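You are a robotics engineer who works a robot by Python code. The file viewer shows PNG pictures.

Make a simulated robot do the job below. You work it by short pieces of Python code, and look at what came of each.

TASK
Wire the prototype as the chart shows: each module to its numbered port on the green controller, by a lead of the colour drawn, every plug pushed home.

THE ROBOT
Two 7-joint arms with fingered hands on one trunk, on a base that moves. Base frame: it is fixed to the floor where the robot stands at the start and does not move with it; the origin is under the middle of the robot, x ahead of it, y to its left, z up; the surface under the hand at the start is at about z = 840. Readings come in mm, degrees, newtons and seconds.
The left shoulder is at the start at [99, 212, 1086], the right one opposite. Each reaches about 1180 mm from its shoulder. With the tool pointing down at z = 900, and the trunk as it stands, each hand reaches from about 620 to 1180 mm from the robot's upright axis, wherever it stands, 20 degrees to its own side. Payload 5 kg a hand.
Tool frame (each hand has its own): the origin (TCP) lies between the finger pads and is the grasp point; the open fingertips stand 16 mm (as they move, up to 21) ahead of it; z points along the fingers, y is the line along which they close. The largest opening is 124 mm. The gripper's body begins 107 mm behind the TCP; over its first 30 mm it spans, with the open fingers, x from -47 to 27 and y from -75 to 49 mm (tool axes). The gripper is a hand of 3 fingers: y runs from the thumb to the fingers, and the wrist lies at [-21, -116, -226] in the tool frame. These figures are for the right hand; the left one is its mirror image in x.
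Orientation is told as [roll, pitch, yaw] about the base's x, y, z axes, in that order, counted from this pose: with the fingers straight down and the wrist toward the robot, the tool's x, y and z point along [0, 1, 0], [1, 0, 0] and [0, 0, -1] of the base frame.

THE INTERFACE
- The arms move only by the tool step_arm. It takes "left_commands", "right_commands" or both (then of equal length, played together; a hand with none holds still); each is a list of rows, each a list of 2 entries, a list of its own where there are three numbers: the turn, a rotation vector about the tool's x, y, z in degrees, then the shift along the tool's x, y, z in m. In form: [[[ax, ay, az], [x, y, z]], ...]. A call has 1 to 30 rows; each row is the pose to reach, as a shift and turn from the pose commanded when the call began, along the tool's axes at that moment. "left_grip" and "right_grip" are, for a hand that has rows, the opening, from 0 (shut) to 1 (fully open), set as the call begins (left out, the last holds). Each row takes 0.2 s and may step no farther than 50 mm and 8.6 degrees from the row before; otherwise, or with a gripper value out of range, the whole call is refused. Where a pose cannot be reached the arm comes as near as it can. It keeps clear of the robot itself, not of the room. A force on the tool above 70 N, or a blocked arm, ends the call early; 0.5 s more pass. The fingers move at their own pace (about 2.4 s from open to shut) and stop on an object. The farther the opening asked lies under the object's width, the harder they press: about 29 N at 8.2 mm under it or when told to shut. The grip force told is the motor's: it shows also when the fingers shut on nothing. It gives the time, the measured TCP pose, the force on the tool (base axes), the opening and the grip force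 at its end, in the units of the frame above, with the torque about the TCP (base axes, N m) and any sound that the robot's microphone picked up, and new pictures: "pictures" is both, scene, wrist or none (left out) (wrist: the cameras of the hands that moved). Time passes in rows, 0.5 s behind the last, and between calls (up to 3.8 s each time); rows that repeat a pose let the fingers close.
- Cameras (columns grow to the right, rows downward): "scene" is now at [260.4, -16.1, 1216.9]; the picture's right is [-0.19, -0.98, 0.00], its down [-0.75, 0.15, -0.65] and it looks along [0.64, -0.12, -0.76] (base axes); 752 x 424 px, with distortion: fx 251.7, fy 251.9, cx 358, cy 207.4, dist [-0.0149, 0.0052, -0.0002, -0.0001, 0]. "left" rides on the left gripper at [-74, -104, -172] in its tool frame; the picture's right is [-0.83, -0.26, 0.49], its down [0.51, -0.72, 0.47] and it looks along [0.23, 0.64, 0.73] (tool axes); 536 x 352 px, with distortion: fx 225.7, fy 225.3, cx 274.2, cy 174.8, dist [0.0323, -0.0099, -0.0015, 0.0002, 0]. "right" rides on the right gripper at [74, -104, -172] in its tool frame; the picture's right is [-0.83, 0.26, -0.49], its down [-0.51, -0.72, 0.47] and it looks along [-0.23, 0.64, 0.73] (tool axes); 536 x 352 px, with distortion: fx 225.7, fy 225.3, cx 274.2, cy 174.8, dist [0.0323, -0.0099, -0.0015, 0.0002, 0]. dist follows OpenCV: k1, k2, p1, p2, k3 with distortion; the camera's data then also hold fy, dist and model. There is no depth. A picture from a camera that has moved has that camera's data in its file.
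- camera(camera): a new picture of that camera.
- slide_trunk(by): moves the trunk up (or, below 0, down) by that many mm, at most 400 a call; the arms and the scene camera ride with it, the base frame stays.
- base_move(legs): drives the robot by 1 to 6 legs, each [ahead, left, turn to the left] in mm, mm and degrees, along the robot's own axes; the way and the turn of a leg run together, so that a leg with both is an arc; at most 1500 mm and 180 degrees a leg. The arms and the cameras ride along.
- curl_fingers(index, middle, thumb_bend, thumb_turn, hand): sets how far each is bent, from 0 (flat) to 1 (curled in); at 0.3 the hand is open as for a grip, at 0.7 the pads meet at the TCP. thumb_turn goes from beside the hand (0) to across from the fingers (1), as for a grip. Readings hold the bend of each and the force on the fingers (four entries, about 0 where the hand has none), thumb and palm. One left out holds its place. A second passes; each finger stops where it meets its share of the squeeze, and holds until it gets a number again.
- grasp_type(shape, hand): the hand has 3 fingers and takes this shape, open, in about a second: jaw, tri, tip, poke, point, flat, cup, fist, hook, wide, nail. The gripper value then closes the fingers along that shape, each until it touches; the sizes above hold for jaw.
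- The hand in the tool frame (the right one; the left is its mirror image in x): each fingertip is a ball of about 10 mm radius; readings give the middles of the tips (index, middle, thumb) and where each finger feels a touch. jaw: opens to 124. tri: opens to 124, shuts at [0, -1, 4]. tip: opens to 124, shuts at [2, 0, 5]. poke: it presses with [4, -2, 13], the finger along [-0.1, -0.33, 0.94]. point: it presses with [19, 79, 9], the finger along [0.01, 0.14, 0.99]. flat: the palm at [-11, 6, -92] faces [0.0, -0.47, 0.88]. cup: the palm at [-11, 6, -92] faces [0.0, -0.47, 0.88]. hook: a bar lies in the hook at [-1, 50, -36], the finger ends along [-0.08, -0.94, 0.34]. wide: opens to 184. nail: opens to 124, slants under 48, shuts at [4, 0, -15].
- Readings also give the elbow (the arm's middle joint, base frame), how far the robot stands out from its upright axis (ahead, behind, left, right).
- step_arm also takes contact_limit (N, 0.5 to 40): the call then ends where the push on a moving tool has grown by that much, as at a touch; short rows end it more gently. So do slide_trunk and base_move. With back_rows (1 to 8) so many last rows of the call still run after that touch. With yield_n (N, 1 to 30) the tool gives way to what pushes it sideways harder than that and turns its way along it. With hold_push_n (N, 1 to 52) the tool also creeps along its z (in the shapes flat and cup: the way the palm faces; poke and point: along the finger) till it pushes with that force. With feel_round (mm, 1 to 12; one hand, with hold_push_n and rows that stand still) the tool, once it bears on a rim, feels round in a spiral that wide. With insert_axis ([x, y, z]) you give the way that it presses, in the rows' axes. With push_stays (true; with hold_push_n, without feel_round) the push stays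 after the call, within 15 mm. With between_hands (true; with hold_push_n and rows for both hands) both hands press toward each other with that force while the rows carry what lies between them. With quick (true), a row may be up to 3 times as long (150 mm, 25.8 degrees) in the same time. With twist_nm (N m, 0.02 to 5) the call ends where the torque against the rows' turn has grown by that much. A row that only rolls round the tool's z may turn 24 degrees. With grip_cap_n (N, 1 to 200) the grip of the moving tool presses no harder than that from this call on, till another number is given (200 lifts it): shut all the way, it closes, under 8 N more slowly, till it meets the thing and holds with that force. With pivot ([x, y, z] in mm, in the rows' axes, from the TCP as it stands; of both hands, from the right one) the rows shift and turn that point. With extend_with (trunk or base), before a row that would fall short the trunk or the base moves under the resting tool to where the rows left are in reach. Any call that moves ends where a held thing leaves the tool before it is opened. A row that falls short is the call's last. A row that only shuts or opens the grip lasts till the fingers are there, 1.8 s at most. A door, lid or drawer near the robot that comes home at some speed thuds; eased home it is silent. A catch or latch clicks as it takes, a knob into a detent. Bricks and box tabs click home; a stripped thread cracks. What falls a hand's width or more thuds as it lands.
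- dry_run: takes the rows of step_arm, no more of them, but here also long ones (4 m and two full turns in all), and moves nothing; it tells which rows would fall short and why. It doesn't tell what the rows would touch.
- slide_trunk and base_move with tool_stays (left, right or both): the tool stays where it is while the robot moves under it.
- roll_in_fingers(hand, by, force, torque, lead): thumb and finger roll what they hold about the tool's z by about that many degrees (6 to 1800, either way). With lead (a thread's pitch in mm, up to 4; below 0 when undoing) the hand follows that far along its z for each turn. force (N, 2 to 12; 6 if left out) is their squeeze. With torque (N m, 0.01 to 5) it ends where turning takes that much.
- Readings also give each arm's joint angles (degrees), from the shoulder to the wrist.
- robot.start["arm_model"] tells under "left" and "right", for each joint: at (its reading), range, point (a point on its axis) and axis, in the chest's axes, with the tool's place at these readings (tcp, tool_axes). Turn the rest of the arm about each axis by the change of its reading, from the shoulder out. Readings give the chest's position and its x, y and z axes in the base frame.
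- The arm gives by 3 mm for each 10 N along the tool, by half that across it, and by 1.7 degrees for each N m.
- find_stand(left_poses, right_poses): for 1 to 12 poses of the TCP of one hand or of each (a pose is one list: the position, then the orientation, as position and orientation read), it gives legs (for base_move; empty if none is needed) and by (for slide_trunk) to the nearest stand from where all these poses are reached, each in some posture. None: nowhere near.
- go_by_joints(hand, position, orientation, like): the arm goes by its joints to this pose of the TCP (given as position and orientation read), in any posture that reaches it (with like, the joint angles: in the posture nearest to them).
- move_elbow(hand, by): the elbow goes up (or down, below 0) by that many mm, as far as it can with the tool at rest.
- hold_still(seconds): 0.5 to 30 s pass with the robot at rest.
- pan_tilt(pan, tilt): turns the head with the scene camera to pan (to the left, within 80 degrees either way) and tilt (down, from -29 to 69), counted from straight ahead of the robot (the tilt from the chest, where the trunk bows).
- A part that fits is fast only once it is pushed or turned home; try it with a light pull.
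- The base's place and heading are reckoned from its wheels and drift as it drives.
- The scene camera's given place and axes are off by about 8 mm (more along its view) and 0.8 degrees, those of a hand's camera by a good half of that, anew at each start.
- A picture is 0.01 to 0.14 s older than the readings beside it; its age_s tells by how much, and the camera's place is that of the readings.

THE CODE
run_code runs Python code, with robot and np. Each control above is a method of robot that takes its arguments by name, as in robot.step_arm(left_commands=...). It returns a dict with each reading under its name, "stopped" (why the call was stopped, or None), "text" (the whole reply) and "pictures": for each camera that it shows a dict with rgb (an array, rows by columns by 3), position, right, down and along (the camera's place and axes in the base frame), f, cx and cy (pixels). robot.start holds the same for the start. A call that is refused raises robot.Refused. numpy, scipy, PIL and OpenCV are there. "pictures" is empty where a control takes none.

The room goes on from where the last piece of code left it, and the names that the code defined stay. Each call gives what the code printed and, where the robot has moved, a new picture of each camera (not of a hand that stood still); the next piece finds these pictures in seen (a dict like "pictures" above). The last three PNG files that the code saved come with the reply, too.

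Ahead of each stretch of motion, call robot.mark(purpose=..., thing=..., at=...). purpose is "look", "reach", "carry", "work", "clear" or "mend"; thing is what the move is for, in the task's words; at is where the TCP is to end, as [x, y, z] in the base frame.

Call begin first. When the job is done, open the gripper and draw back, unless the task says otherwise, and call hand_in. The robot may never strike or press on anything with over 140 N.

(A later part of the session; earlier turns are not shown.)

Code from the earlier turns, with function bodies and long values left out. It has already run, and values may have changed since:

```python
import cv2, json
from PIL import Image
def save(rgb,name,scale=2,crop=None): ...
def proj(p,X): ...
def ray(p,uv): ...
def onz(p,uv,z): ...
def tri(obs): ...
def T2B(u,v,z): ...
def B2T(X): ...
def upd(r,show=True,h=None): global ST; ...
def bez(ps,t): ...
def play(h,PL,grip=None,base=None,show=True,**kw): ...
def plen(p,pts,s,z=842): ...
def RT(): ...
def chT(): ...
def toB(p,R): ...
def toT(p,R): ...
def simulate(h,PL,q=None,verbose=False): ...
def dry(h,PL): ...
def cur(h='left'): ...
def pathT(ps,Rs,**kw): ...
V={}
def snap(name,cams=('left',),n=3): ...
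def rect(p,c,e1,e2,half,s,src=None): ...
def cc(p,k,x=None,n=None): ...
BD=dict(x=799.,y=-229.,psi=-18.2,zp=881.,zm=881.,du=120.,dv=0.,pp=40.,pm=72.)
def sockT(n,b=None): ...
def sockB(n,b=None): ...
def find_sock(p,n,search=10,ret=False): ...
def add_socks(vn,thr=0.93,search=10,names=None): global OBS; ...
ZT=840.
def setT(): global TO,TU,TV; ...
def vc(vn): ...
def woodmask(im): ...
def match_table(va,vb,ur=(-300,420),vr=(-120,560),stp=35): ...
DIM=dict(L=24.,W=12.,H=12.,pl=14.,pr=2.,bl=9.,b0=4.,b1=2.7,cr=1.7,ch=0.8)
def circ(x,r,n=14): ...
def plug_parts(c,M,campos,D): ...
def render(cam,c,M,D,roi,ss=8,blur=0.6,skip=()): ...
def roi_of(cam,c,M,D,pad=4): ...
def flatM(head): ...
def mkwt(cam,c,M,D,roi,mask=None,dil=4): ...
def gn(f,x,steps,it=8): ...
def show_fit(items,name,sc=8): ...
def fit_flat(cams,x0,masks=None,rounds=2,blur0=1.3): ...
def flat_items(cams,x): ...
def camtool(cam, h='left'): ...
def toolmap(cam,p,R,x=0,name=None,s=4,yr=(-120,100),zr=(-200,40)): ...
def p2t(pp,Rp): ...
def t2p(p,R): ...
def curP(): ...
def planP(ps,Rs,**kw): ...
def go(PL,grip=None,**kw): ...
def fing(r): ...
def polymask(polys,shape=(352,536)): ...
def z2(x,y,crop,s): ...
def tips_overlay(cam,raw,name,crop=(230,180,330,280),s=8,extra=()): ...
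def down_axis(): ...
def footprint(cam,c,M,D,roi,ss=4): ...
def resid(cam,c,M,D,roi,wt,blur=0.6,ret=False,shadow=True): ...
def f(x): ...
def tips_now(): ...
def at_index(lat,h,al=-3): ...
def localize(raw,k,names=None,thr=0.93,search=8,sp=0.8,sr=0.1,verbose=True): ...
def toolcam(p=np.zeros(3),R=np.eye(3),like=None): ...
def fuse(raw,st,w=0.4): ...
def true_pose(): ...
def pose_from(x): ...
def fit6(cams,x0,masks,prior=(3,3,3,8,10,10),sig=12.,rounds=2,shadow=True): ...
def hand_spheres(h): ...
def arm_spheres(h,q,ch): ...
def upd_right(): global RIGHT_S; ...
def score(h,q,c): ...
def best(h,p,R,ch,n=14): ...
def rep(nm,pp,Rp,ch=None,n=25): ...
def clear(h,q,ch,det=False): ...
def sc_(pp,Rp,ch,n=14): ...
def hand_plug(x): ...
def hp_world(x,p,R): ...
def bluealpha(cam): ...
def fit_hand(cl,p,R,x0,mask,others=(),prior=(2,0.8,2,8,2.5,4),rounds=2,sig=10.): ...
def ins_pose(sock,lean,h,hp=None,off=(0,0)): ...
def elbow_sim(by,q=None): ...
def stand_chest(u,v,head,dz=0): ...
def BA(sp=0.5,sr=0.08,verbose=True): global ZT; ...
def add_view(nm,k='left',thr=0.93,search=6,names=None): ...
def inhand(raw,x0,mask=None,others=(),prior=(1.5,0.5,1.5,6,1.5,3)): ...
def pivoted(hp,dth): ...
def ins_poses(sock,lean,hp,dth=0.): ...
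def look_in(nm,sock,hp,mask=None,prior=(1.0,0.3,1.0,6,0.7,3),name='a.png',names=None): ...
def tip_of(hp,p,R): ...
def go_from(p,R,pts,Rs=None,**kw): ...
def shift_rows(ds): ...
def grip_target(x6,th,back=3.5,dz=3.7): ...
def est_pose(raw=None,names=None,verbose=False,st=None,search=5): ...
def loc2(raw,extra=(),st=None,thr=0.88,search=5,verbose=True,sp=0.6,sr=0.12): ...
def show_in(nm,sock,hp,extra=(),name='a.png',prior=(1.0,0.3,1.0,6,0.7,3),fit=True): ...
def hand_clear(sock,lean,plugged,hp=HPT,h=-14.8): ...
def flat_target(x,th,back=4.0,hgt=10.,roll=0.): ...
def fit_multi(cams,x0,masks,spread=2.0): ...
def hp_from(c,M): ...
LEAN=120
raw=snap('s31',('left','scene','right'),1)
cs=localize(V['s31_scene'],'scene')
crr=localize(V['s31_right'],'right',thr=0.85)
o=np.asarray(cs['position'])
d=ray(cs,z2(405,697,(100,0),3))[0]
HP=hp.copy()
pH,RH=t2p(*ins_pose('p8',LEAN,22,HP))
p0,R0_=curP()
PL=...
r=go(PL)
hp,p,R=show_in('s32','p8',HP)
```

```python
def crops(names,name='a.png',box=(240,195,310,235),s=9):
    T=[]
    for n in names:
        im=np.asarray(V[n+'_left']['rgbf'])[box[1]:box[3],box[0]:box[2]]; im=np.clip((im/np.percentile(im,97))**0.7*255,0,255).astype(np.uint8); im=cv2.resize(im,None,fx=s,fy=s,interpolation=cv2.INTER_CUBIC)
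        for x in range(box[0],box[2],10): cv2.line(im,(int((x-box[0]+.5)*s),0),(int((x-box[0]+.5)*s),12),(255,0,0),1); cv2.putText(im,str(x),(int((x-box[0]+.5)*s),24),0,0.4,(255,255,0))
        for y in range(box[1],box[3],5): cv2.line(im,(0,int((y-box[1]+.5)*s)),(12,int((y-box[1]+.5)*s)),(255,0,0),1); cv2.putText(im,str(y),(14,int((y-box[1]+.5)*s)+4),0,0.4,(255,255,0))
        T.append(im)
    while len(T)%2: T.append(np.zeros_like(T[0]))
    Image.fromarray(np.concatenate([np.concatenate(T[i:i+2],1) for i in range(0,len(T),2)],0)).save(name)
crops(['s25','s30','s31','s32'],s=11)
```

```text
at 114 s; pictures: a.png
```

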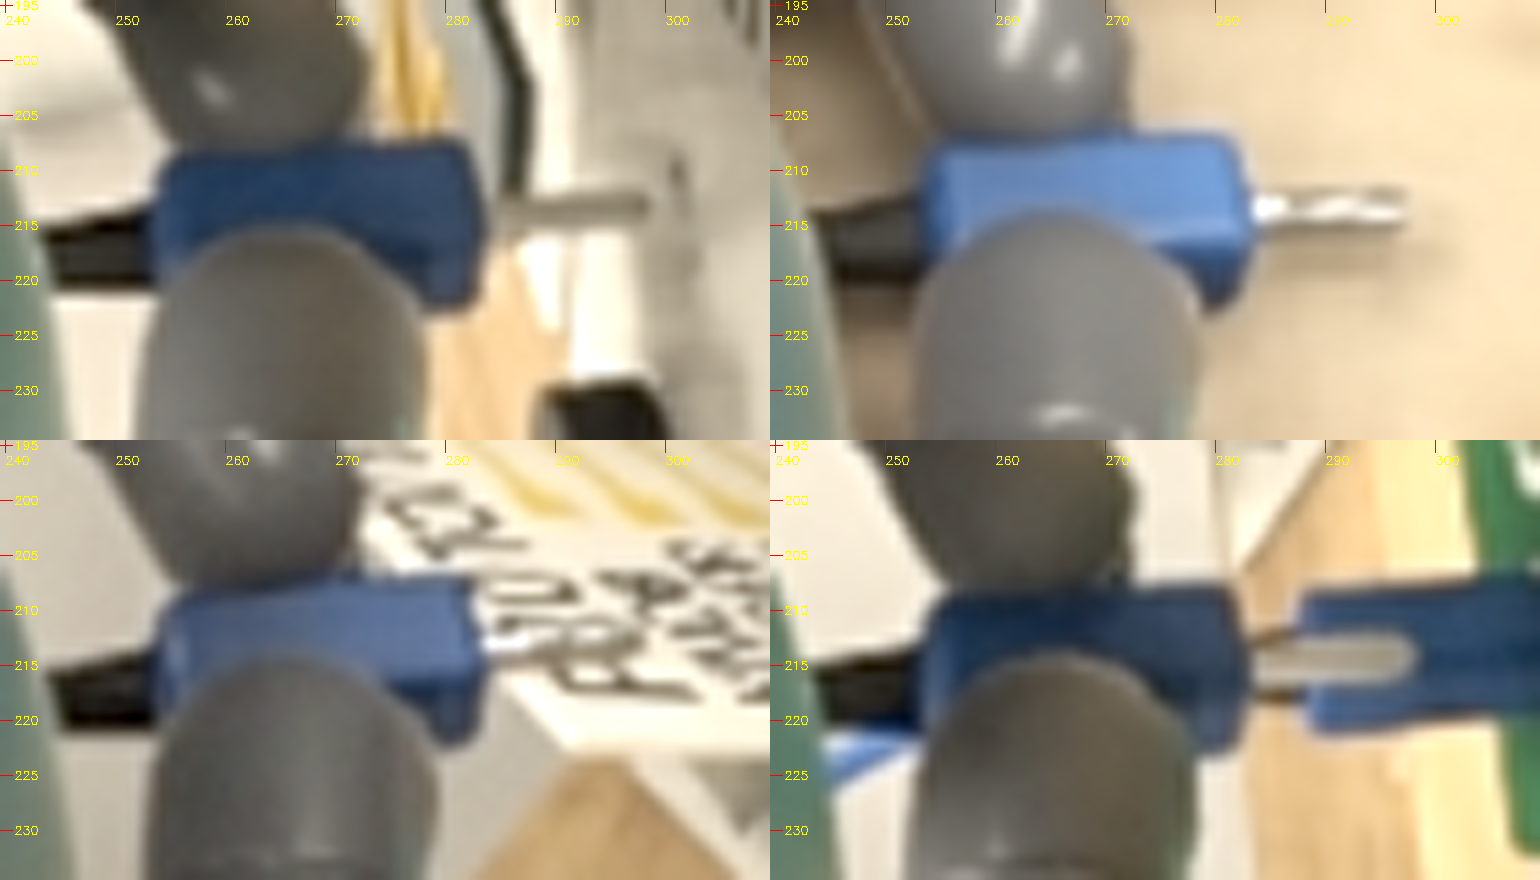

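```python
PRI=(1.0,0.15,1.0,6,0.3,3); HREF=np.array([-6.0,-2.6,-11.9,35,-6.8,-3.])
for n in ('s25','s31','s32'): h_,_=inhand(V[n+'_left'],HREF,prior=PRI)
HP=np.array([-5.8,-2.6,-11.9,37,-6.7,-3.])
p1,R1=ins_pose('p8',LEAN,2.5,HP)
PL=pathT([p,p1+[0,0,8],p1],[R,R1,R1],ts=[0,0.6,1],step=10)
r=play('left',PL,base=toB(p,R))
hp,p,R=show_in('s33','p8',np.r_[HP[0],HREF[1],HP[2:4],HREF[4:]],prior=PRI)
```

```text
in hand [ -6.1  -2.7 -11.9  35.2  -6.8  -5.1] tip [-28.4  -5.9   3.8]
in hand [ -5.9  -2.6 -11.8  33.9  -6.7  -0.8] tip [-28.5  -5.8   3.4]
in hand [ -5.3  -2.6 -11.8  38.4  -6.4  -4.7] tip [-26.6  -5.6   5.2]
left t 115.1 p [761.2, -357.0, 905.9] o [53.3, -6.4, -170.9] F [0.2, -0.4, 1.0] w 6.4 g 7.2 q [92.4, 41.8, -65.7, 95.7, 129.6, -65.5, -131.6] elb [658.5, 221.3, 1012.6]
  | left joints allow a turn about the tool's z of: [90.0, -140.0]
in hand [ -5.7  -2.5 -12.2  34.7  -6.7  -4.6] tip [-28.1  -5.7   3.3]
n [ 0.02  0.47 -0.23 -0.05 -0.01  0.02] {'p5': [-0.3, 0.1], 'p6': [0.1, -0.1], 'p7': [0.1, -0.1]}
tip rel [-0.6  0.8  2.9] axis [-0.012  0.035 -0.999] hole (array([302.00857015, 213.4978273 ]), np.float32(0.8572868), array([0.47030888, 0.95908087]))
at 115 s; pictures: scene, left, a.png
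```

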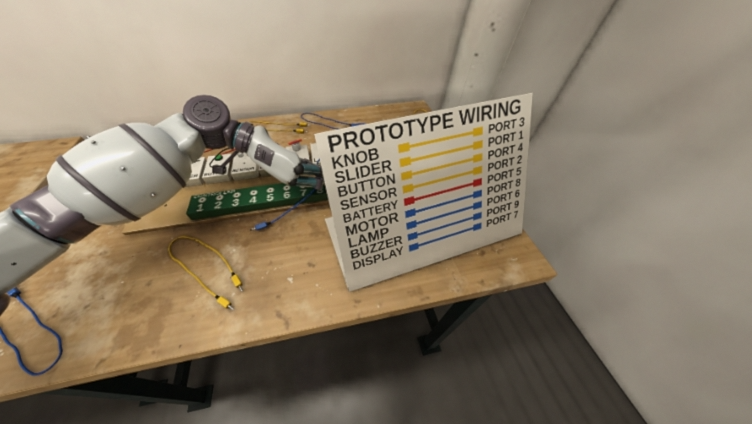

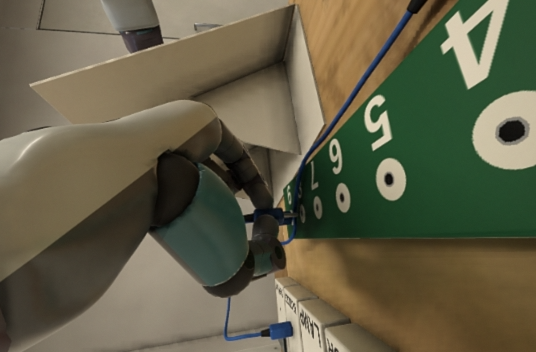

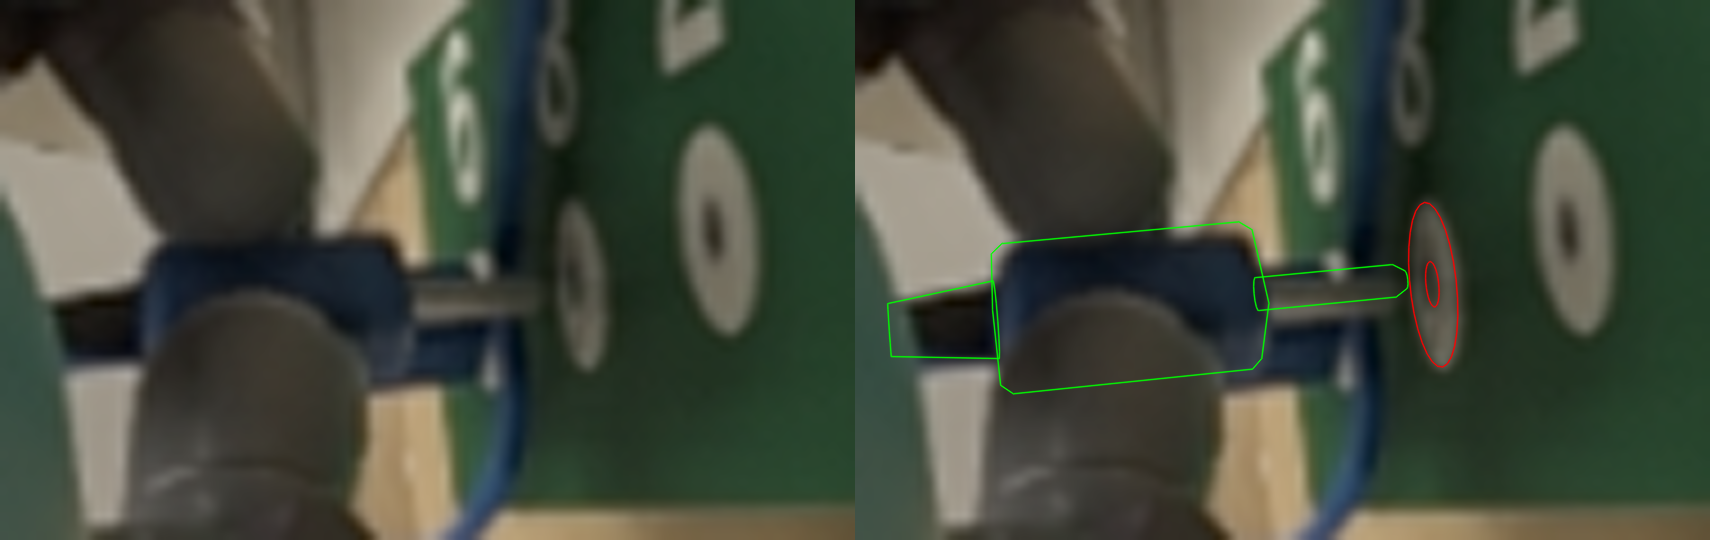

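```python
crops(['s32','s33'],box=(245,200,310,230),s=14)
def tip_px(hp):
    cam=cc(toolcam(like=V['s33_left']),'left'); c_,M_=hand_plug(hp); return proj(cam,[c_+27.4*M_[:,0],c_+12.6*M_[:,0],c_-12.6*M_[:,0]]).round(1).tolist()
def hp_piv(hp,dth):
    c2,M2=pivoted(hp,dth); return hp_from(c2,M2)
for d in (-3,0,3,6,9): h_=hp_piv(HREF,d); print(d,h_.round(1),tip_px(h_))
```

```text
-3 [ -6.2  -2.6 -12.   32.   -6.6  -3.4] [[299.4, 211.7], [282.8, 213.7], [253.8, 217.3]]
0 [ -6.   -2.6 -11.9  35.   -6.8  -3. ] [[299.1, 212.8], [282.6, 214.3], [253.6, 217.0]]
3 [ -5.8  -2.6 -11.8  38.   -6.9  -2.6] [[298.7, 213.9], [282.3, 214.9], [253.5, 216.7]]
6 [ -5.6  -2.6 -11.8  41.   -7.1  -2.3] [[298.2, 214.9], [282.1, 215.4], [253.4, 216.3]]
9 [ -5.4  -2.6 -11.7  44.1  -7.2  -1.9] [[297.6, 216.0], [281.7, 216.0], [253.3, 216.0]]
at 115 s; pictures: a.png
```

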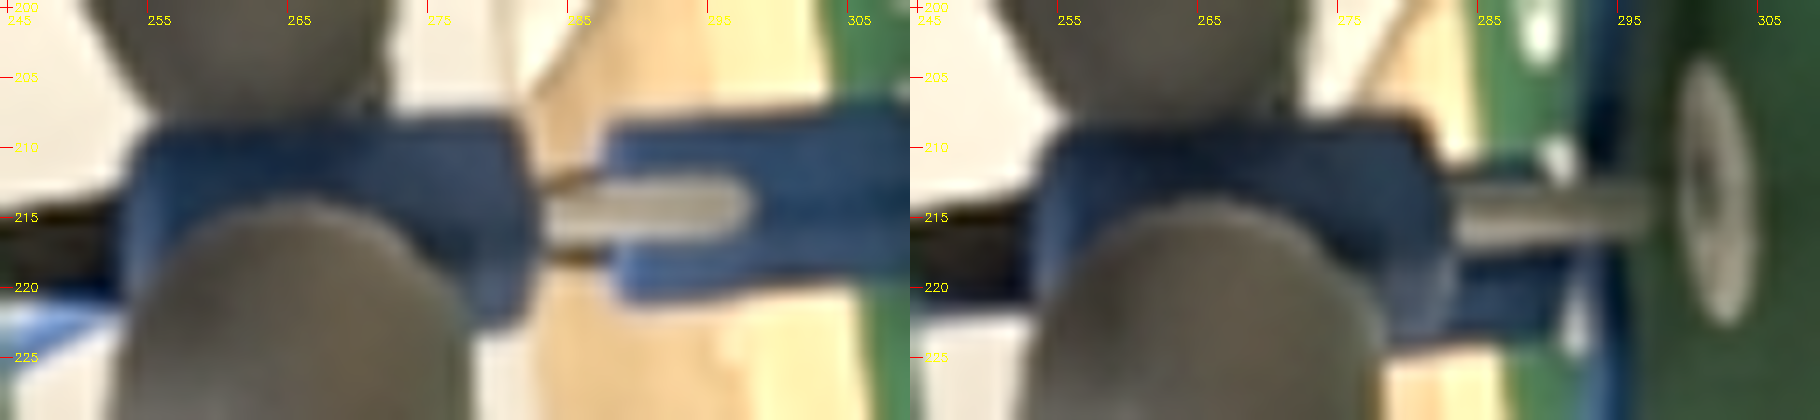

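```python
HP=hp_piv(HREF,4.5); d=tip_of(HP,p,R)-sockT('p8'); print(d.round(1),hp_world(HP,p,R)[1][:,0].round(3))
robot.mark(purpose='work',thing='blue plug into port 8',at=T2B(*(p-d+[0,0,-15])).tolist())
def enter(d,lim=3.0,depth=6.):
    r=robot.step_arm(left_commands=shift_rows([[-d[0],-d[1],-max(d[2]-1.5,0.3)],[-d[0],-d[1],-d[2]-1.5],[-d[0],-d[1],-d[2]-depth]]),contact_limit=lim); upd(r,True,'left'); fing(r); return r
r=enter(d)
hp,p,R=show_in('s34','p8',HP,fit=False)
```

```text
[ 0.8 -1.5  2.7] [ 0.031 -0.038 -0.999]
left t 116.9 p [762.0, -355.2, 899.7] o [53.2, -6.4, -170.9] F [1.4, 0.4, 1.5] w 6.7 g 9.9 q [92.5, 42.1, -66.7, 95.5, 130.0, -65.1, -132.5] elb [656.4, 220.5, 1012.1]
STOPPED: stopped in row 3 (left hand): the force on the tool changed by as much as was asked; the commanded pose now lies on the row's line, as far along as the tool got
  | left joints allow a turn about the tool's z of: [90.0, -140.0] | stopped in row 3 (left hand): the force on the tool changed by as much as was asked; the commanded pose now lies on the row's line, as far along as the tool got
   tips [[-6.3, 11.7, -13.8], [12.9, -3.1, -71.3], [-3.6, -15.0, -17.3]] ff [7.9, 0.1, 0.0, 0.0, 8.4, 0.0] T [-0.03, -0.02, 0.0] {'left_touch': [[-3.7, 4.9, -13.0], None, [-2.4, -6.7, -14.3]]}
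n [ 0.38  0.13 -0.14 -0.02  0.03 -0.  ] {'p5': [-0.1, 0.1], 'p6': [-0.1, -0.1]}
tip rel [ 0.1  1.1 -4.2] axis [ 0.031 -0.036 -0.999] hole (array([293.47178172, 215.21131773]), np.float32(0.8124574), array([ 0.34693714, -0.3382312 ]))
at 117 s; pictures: scene, left, a.png
```

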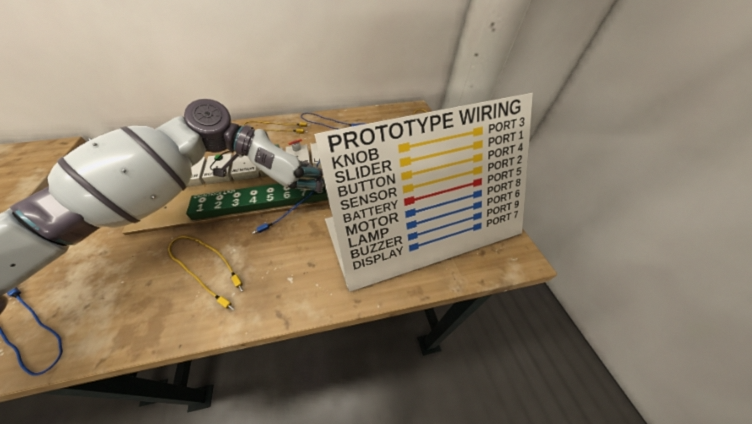

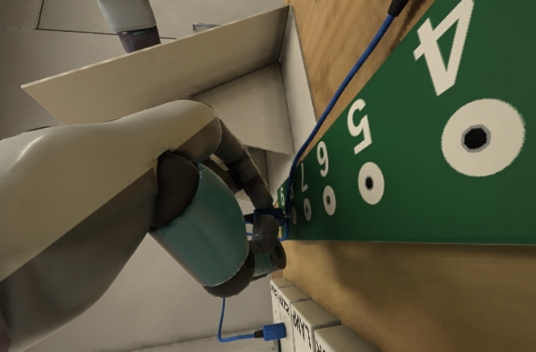

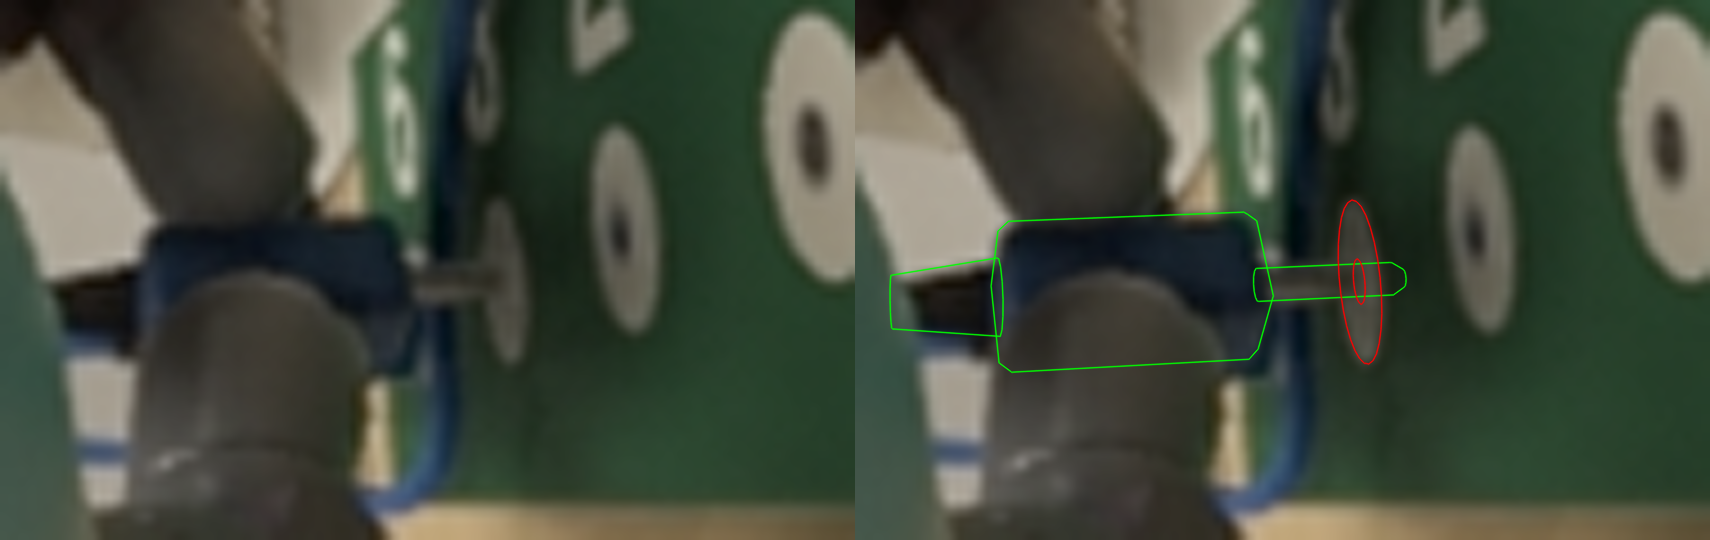

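```python
def press(sh=(0,0),n=6,F=20):
    r=robot.step_arm(left_commands=shift_rows([[sh[0],sh[1],0]]*n),left_grip=0,grip_cap_n=200,hold_push_n=F,insert_axis=down_axis()); upd(r,True,'left'); fing(r); return r
r=press((0.6,-1.3))
hp,p,R=show_in('s35','p8',HP,fit=False)
```

```text
left t 118.4 p [762.5, -355.1, 890.4] o [53.2, -6.3, -170.7] F [3.3, 1.6, 16.3] w 6.4 g 28.8 q [91.6, 41.9, -66.4, 95.0, 129.5, -65.1, -133.3] elb [653.3, 221.5, 1006.4]
  | left joints allow a turn about the tool's z of: [90.0, -140.0]
   tips [[-7.9, 12.4, -13.9], [12.9, -3.1, -71.3], [-0.6, -13.7, -18.5]] ff [22.8, 0.0, 0.0, 0.0, 27.6, 0.0] T [0.16, 0.05, -0.02] {'left_touch': [[-3.1, 6.2, -8.6], None, [-1.5, -6.6, -11.2]]}
n [-0.02  0.41 -0.52 -0.04 -0.02  0.01] {'p4': [-0.5, 0.2], 'p5': [0.2, -0.2], 'p6': [0.2, -0.2]}
tip rel [  0.5   1.7 -13.2] axis [ 0.033 -0.037 -0.999] hole (array([283.49452131, 216.14333335]), np.float32(0.7244058), array([ 0.78721182, -0.22684137]))
at 118 s; pictures: scene, left, a.png
```

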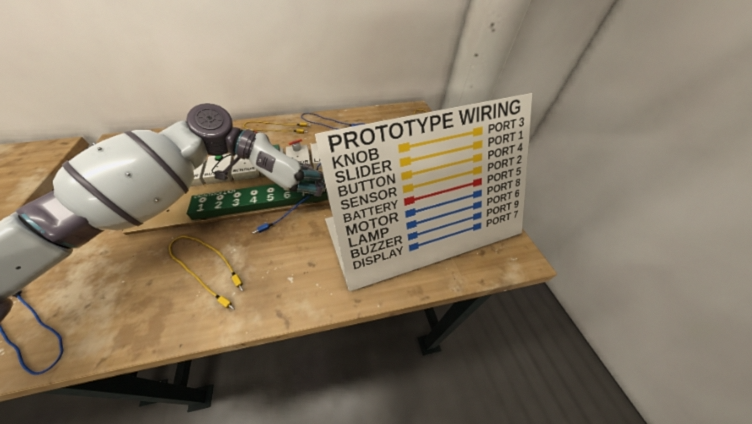

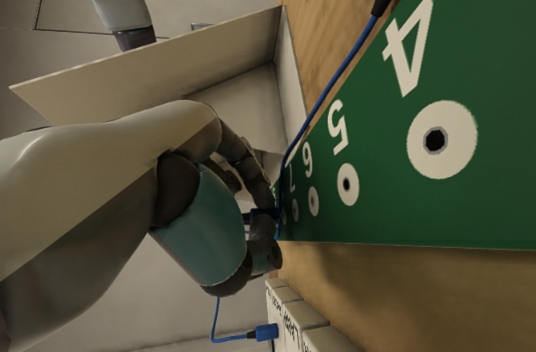

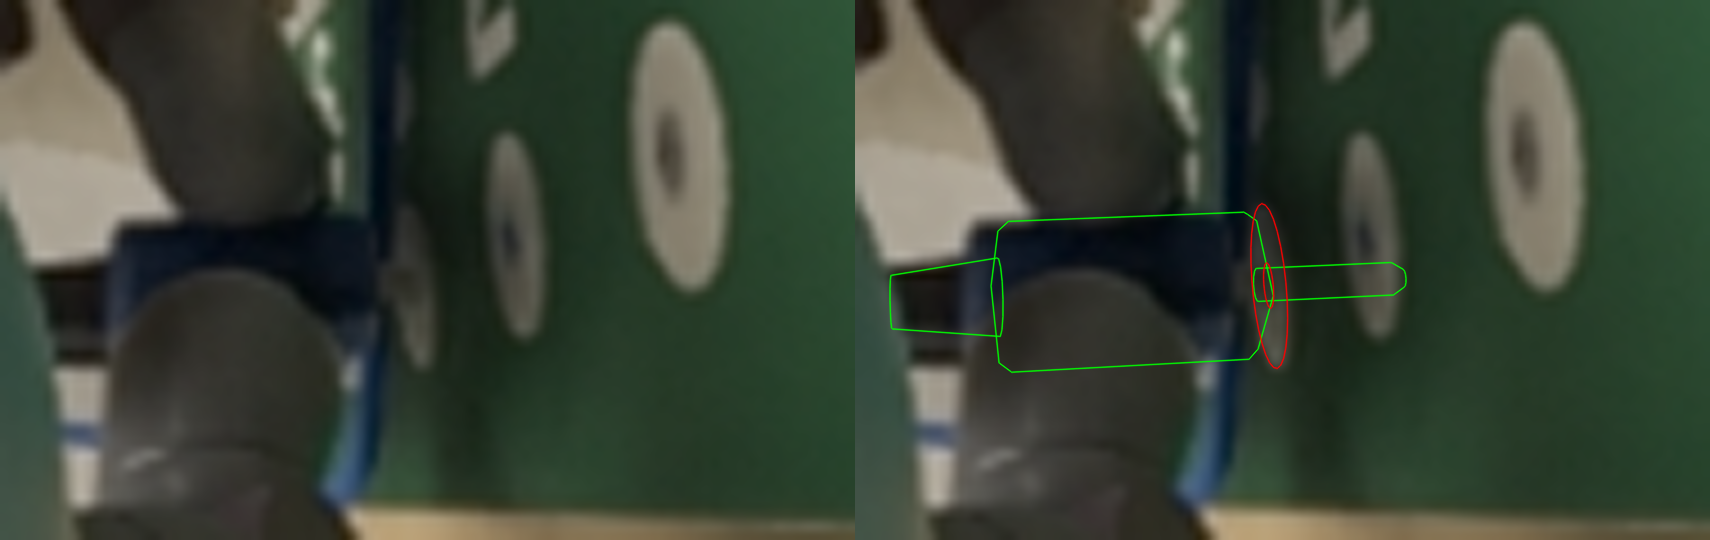

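```python
r=robot.step_arm(left_commands=shift_rows([[0,-0.5,0]]*4),hold_push_n=24,insert_axis=down_axis()); upd(r,True,'left'); fing(r)
hp,p,R=show_in('s36','p8',HP,fit=False)
```

```text
left t 119.5 p [762.8, -354.5, 885.6] o [53.4, -6.4, -170.8] F [2.9, 5.9, 20.5] w 6.5 g 28.8 q [91.2, 41.8, -66.4, 94.7, 129.4, -65.2, -133.6] elb [656.0, 220.8, 1003.4]
  | left joints allow a turn about the tool's z of: [90.0, -140.0] | heard: snap
   tips [[-7.6, 11.7, -15.1], [12.9, -3.1, -71.3], [1.0, -13.3, -18.8]] ff [26.0, 0.1, 0.1, 0.0, 30.1, 0.1] T [0.19, 0.07, -0.09] {'left_touch': [[-2.6, 6.5, -8.8], None, [-0.2, -6.2, -11.6]]}
n [-0.4   0.27 -0.08 -0.02 -0.03  0.01] {'p4': [-0.2, 0.3], 'p5': [0.4, -0.4]}
tip rel [  0.3   1.9 -17.4] axis [ 0.032 -0.038 -0.999] hole (array([279.07865823, 216.78388977]), np.float32(0.59979177), array([0.8781169 , 0.80522915]))
at 120 s; pictures: scene, left, a.png
```

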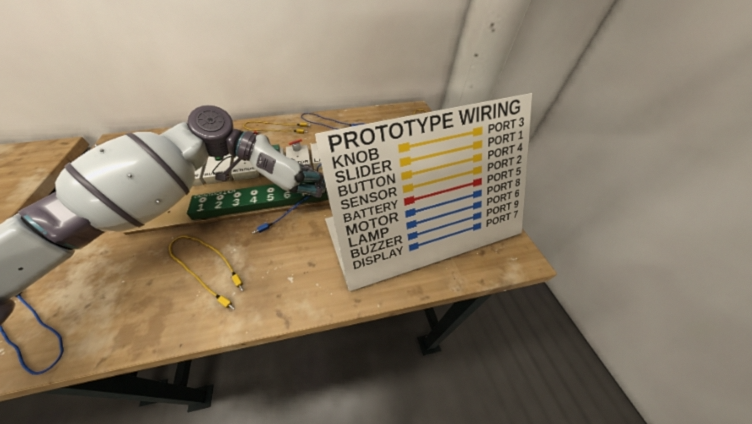

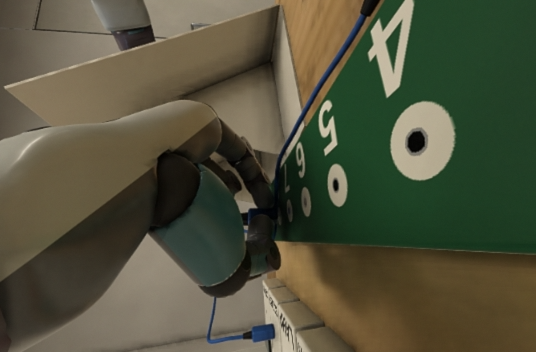

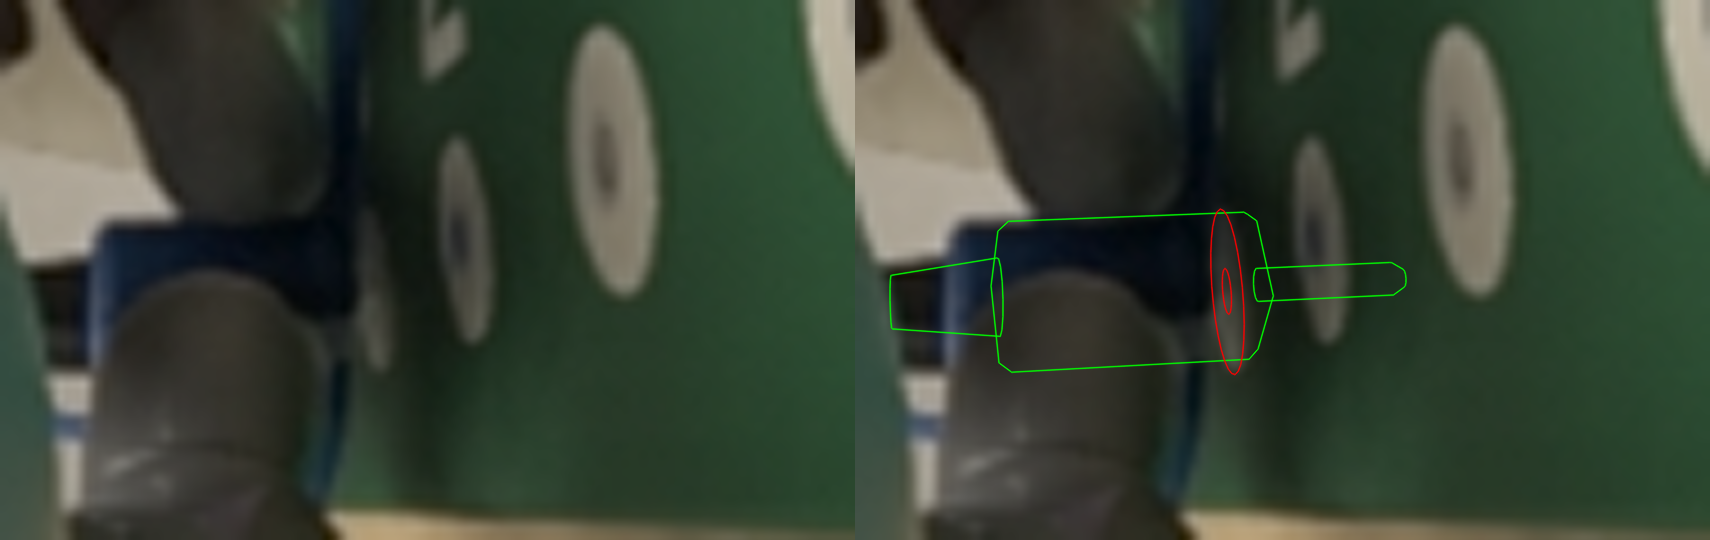

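```python
r=robot.step_arm(left_commands=shift_rows([[0,0,6],[0,0,11],[0,0,13]])); upd(r,True,'left'); fing(r)
hp,p,R=show_in('s37','p8',HP,fit=False)
crops(['s35','s36','s37','s27'],name='b.png',box=(240,185,310,245),s=11)
snap('s37',('right','scene'),4); save(V['s37_right']['rgb'],'c.png',12,(90,190,190,260))
```

```text
left t 121.4 p [762.3, -354.7, 888.8] o [52.8, -6.6, -170.7] F [3.3, 3.0, -4.4] w 5.6 g 28.9 q [91.4, 41.8, -66.1, 95.1, 129.2, -65.4, -132.7] elb [651.7, 222.0, 1005.6]
  | left joints allow a turn about the tool's z of: [90.0, -140.0]
   tips [[-7.7, 12.1, -14.0], [12.9, -3.1, -71.3], [-0.8, -14.0, -17.3]] ff [23.4, 0.0, 0.1, 0.0, 26.4, 0.0] T [-0.04, 0.04, -0.01] {'left_touch': [[-4.0, 4.8, -9.3], None, [0.3, -5.8, -11.2]]}
n [-0.38  0.44 -0.35 -0.04 -0.04  0.01] {'p4': [-0.4, 0.3], 'p5': [0.3, -0.3], 'p6': [0.3, -0.2]}
tip rel [  0.4   1.4 -15.2] axis [ 0.024 -0.035 -0.999] hole (array([281.3729929 , 216.30800085]), np.float32(0.70519394), array([ 0.84592232, -0.25779449]))
at 121 s; pictures: scene, a.png, b.png, c.png
```

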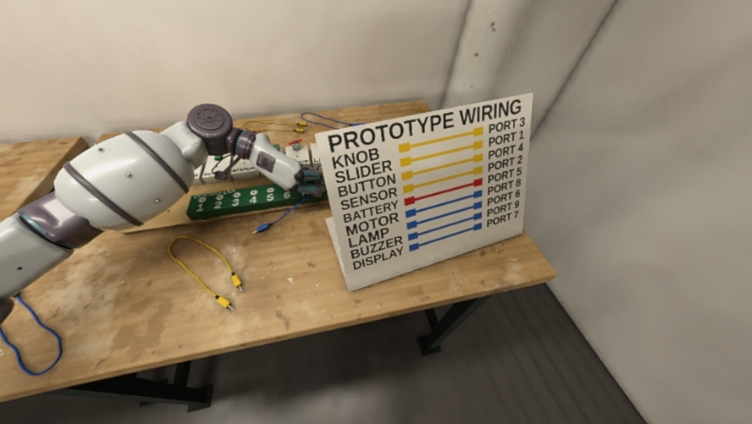

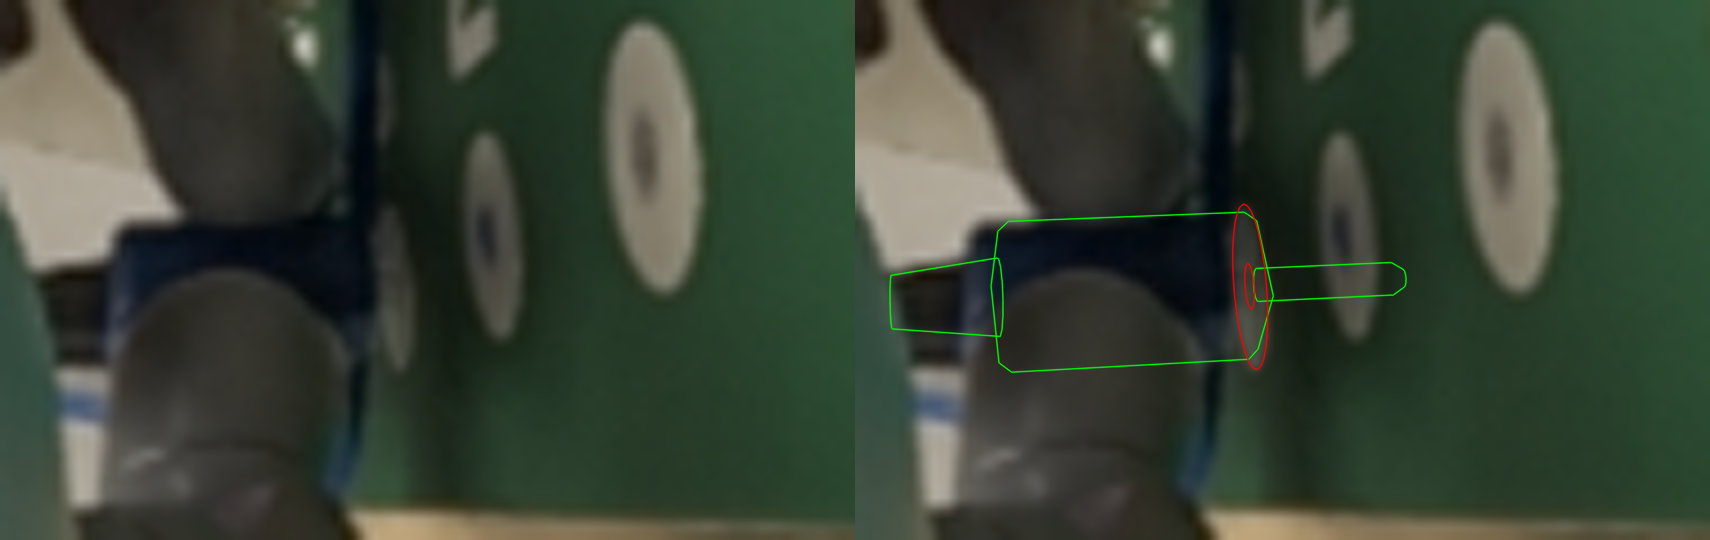

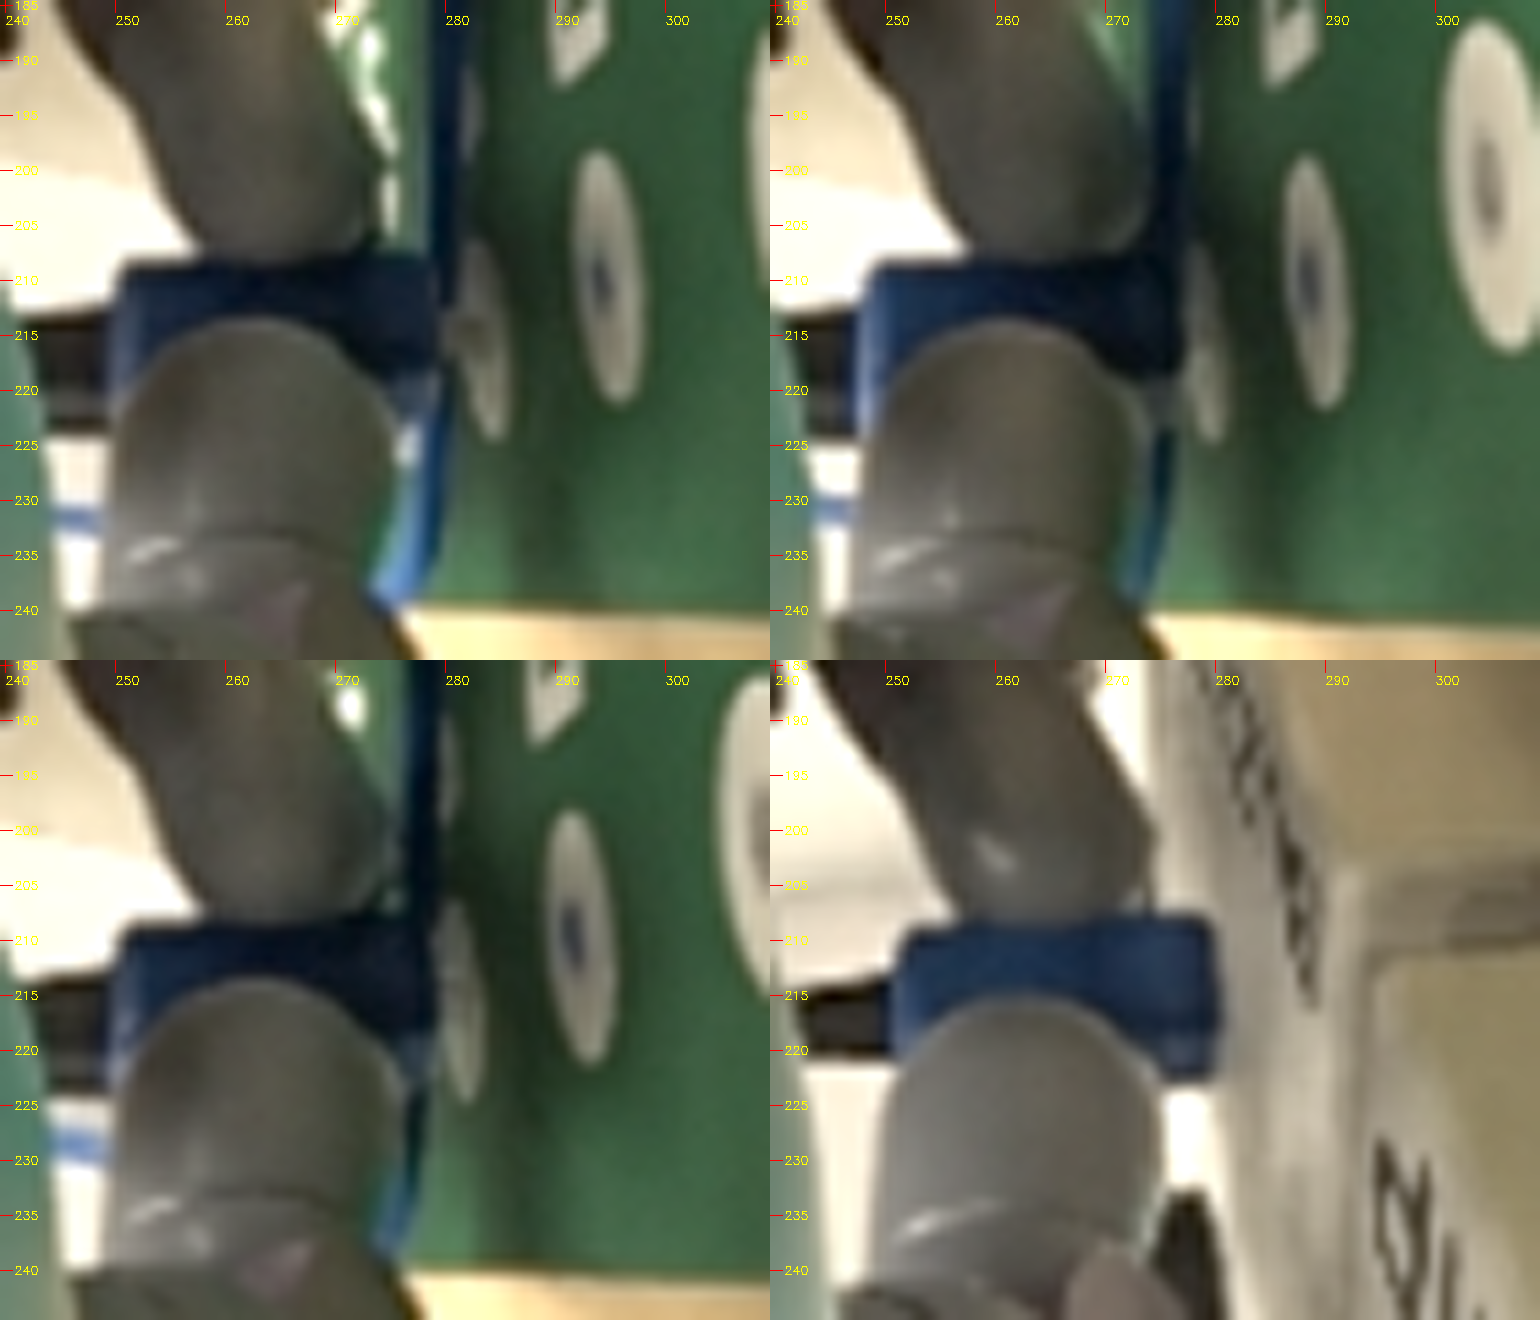

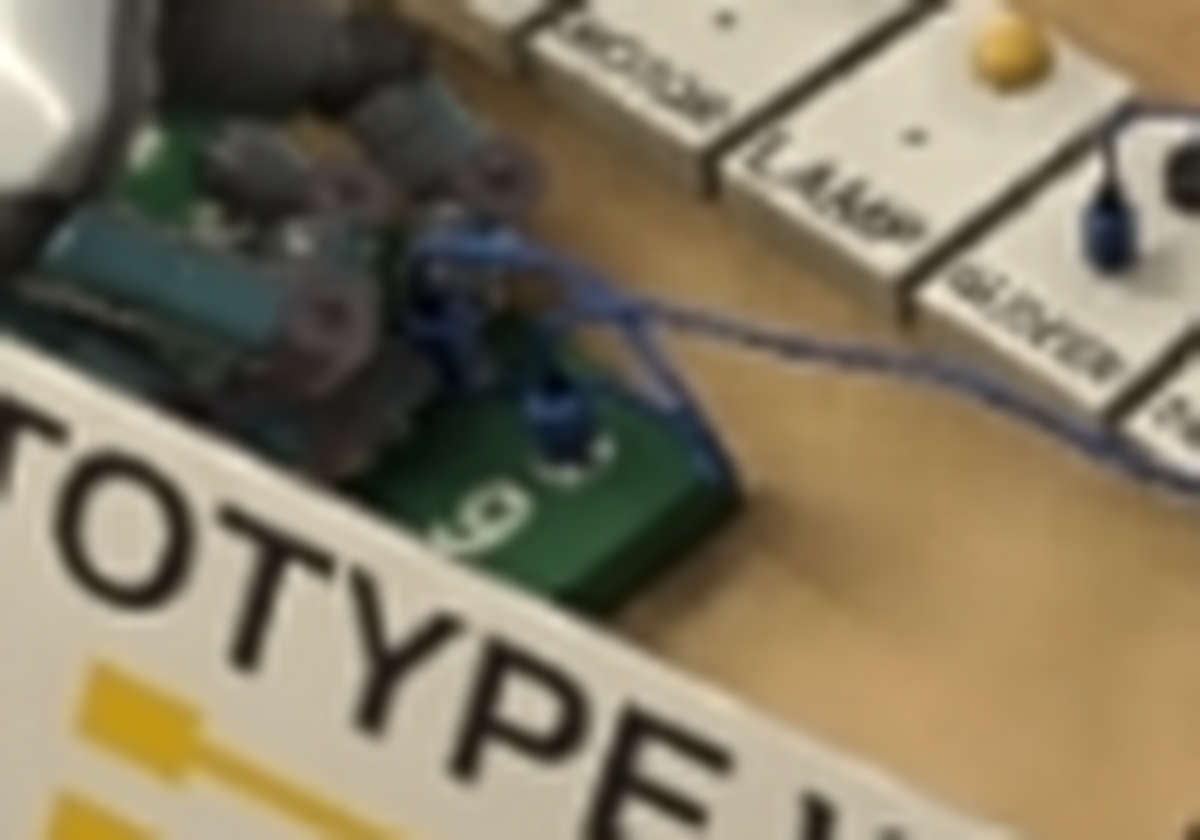

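```python
cs=localize(V['s37_scene'],'scene'); save(V['s37_scene']['rgb'],'a.png',12,(240,190,320,245))
b0=B2T(onz(cs,(262,228.5),ZT+7)[0]); print(b0)
pB,RB,cl=loc2(V['s37_left'])
X,res=tri([(cl,(379,12)),(cs,(272,222.5))]); print(B2T(X),res)
# height of the port 9 plug from the close view s27
pB7,RB7,cl7=loc2(V['s27_left'],st=V['s27_st'])
x9=fit6([cl7],[0,-160,879+12.6,132,-89.9,0],[None],prior=(.2,.2,3,30,.3,.3),rounds=3,shadow=False); print(x9-[0,-160,BD['zp']+12.6,0,0,0]); show_fit([(cl7,*pose_from(x9),DIM)],'b.png')
```

```text
scene ['p1', 'p3', 'p4', 'p5'] n [-0.03  0.07  0.09 -0.01  0.02 -0.02] rms 0.05
[-92.2855003   24.38433476 847.97734455]
n [-0.38  0.44 -0.35 -0.04 -0.04  0.01] {'p4': [-0.4, 0.3], 'p5': [0.3, -0.3], 'p6': [0.3, -0.2]}
[-80.36531479   2.55034558 848.54663813] [array([-1.4,  2.8]), array([-0.4,  0.3])]
n [-0.13  1.12  0.37 -0.04 -0.01  0.01] {'p8': [0.1, -0.6]}
[-1.07904698e-01  7.07148748e-01  3.88731658e-01  1.23972238e+02
 -9.01157637e+01  1.62310440e-02]
at 121 s; pictures: a.png, b.png
```

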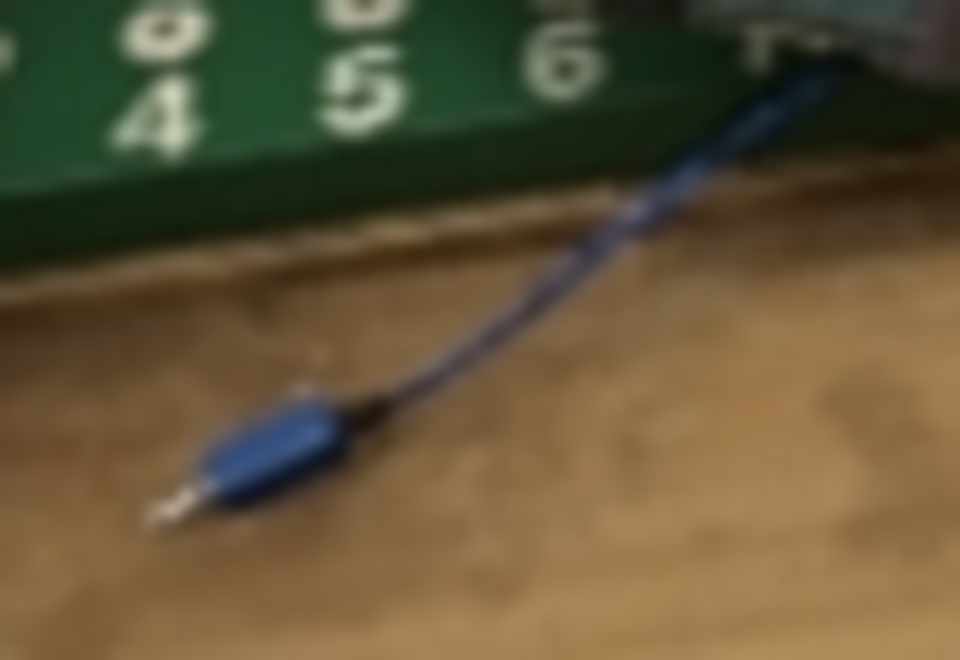

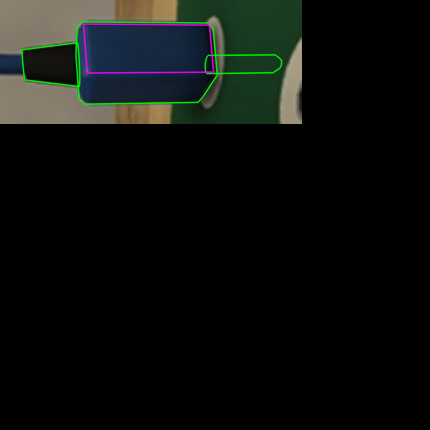

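```python
for nm in ('s36','s37'):
    pB_,RB_,c_=loc2(V[nm+'_left'],st=V[nm+'_st'],verbose=False)
    for g in (0.4,2.0):
        P_=[P for n,P in plug_parts(*pose_from([0,-120,BD['zp']+12.6+g,120,-89.9,0]),np.asarray(c_['position']),DIM) if n=='edge'][0]; uv=proj(c_,P_); print(nm,g,uv[:,0].min().round(1),uv[:,0].max().round(1))
    gi=np.asarray(V[nm+'_left']['rgbf']); print((gi[211:213,243:256].mean((0,2))).round(), (gi[215:218,274:286].mean(0)[:,0]).round())
x6=fit6([cs],[-92,24,849,115,-8,0],[None],prior=(4,4,1,12,6,30),rounds=3); print(x6.round(1)); show_fit([(cs,*pose_from(x6),DIM)],'a.png')
```

```text
s36 0.4 249.2 279.8
s36 2.0 247.4 278.0
[123. 118. 110. 107. 103.  58.  32.  22.  16.  14.  13.  12.  12.] [ 2.  2.  1.  8. 28. 31. 23. 15.  8.  7.  6.  6.]
s37 0.4 251.7 282.4
s37 2.0 249.9 280.6
[135. 136. 137. 136. 131. 124. 110.  54.  19.  15.  10.  10.   9.] [ 2.  2.  3.  2.  1.  6. 27. 34. 30. 29. 12.  8.]
[-90.5  22.6 849.  106.2  -6.  -10.8]
at 121 s; pictures: a.png
```

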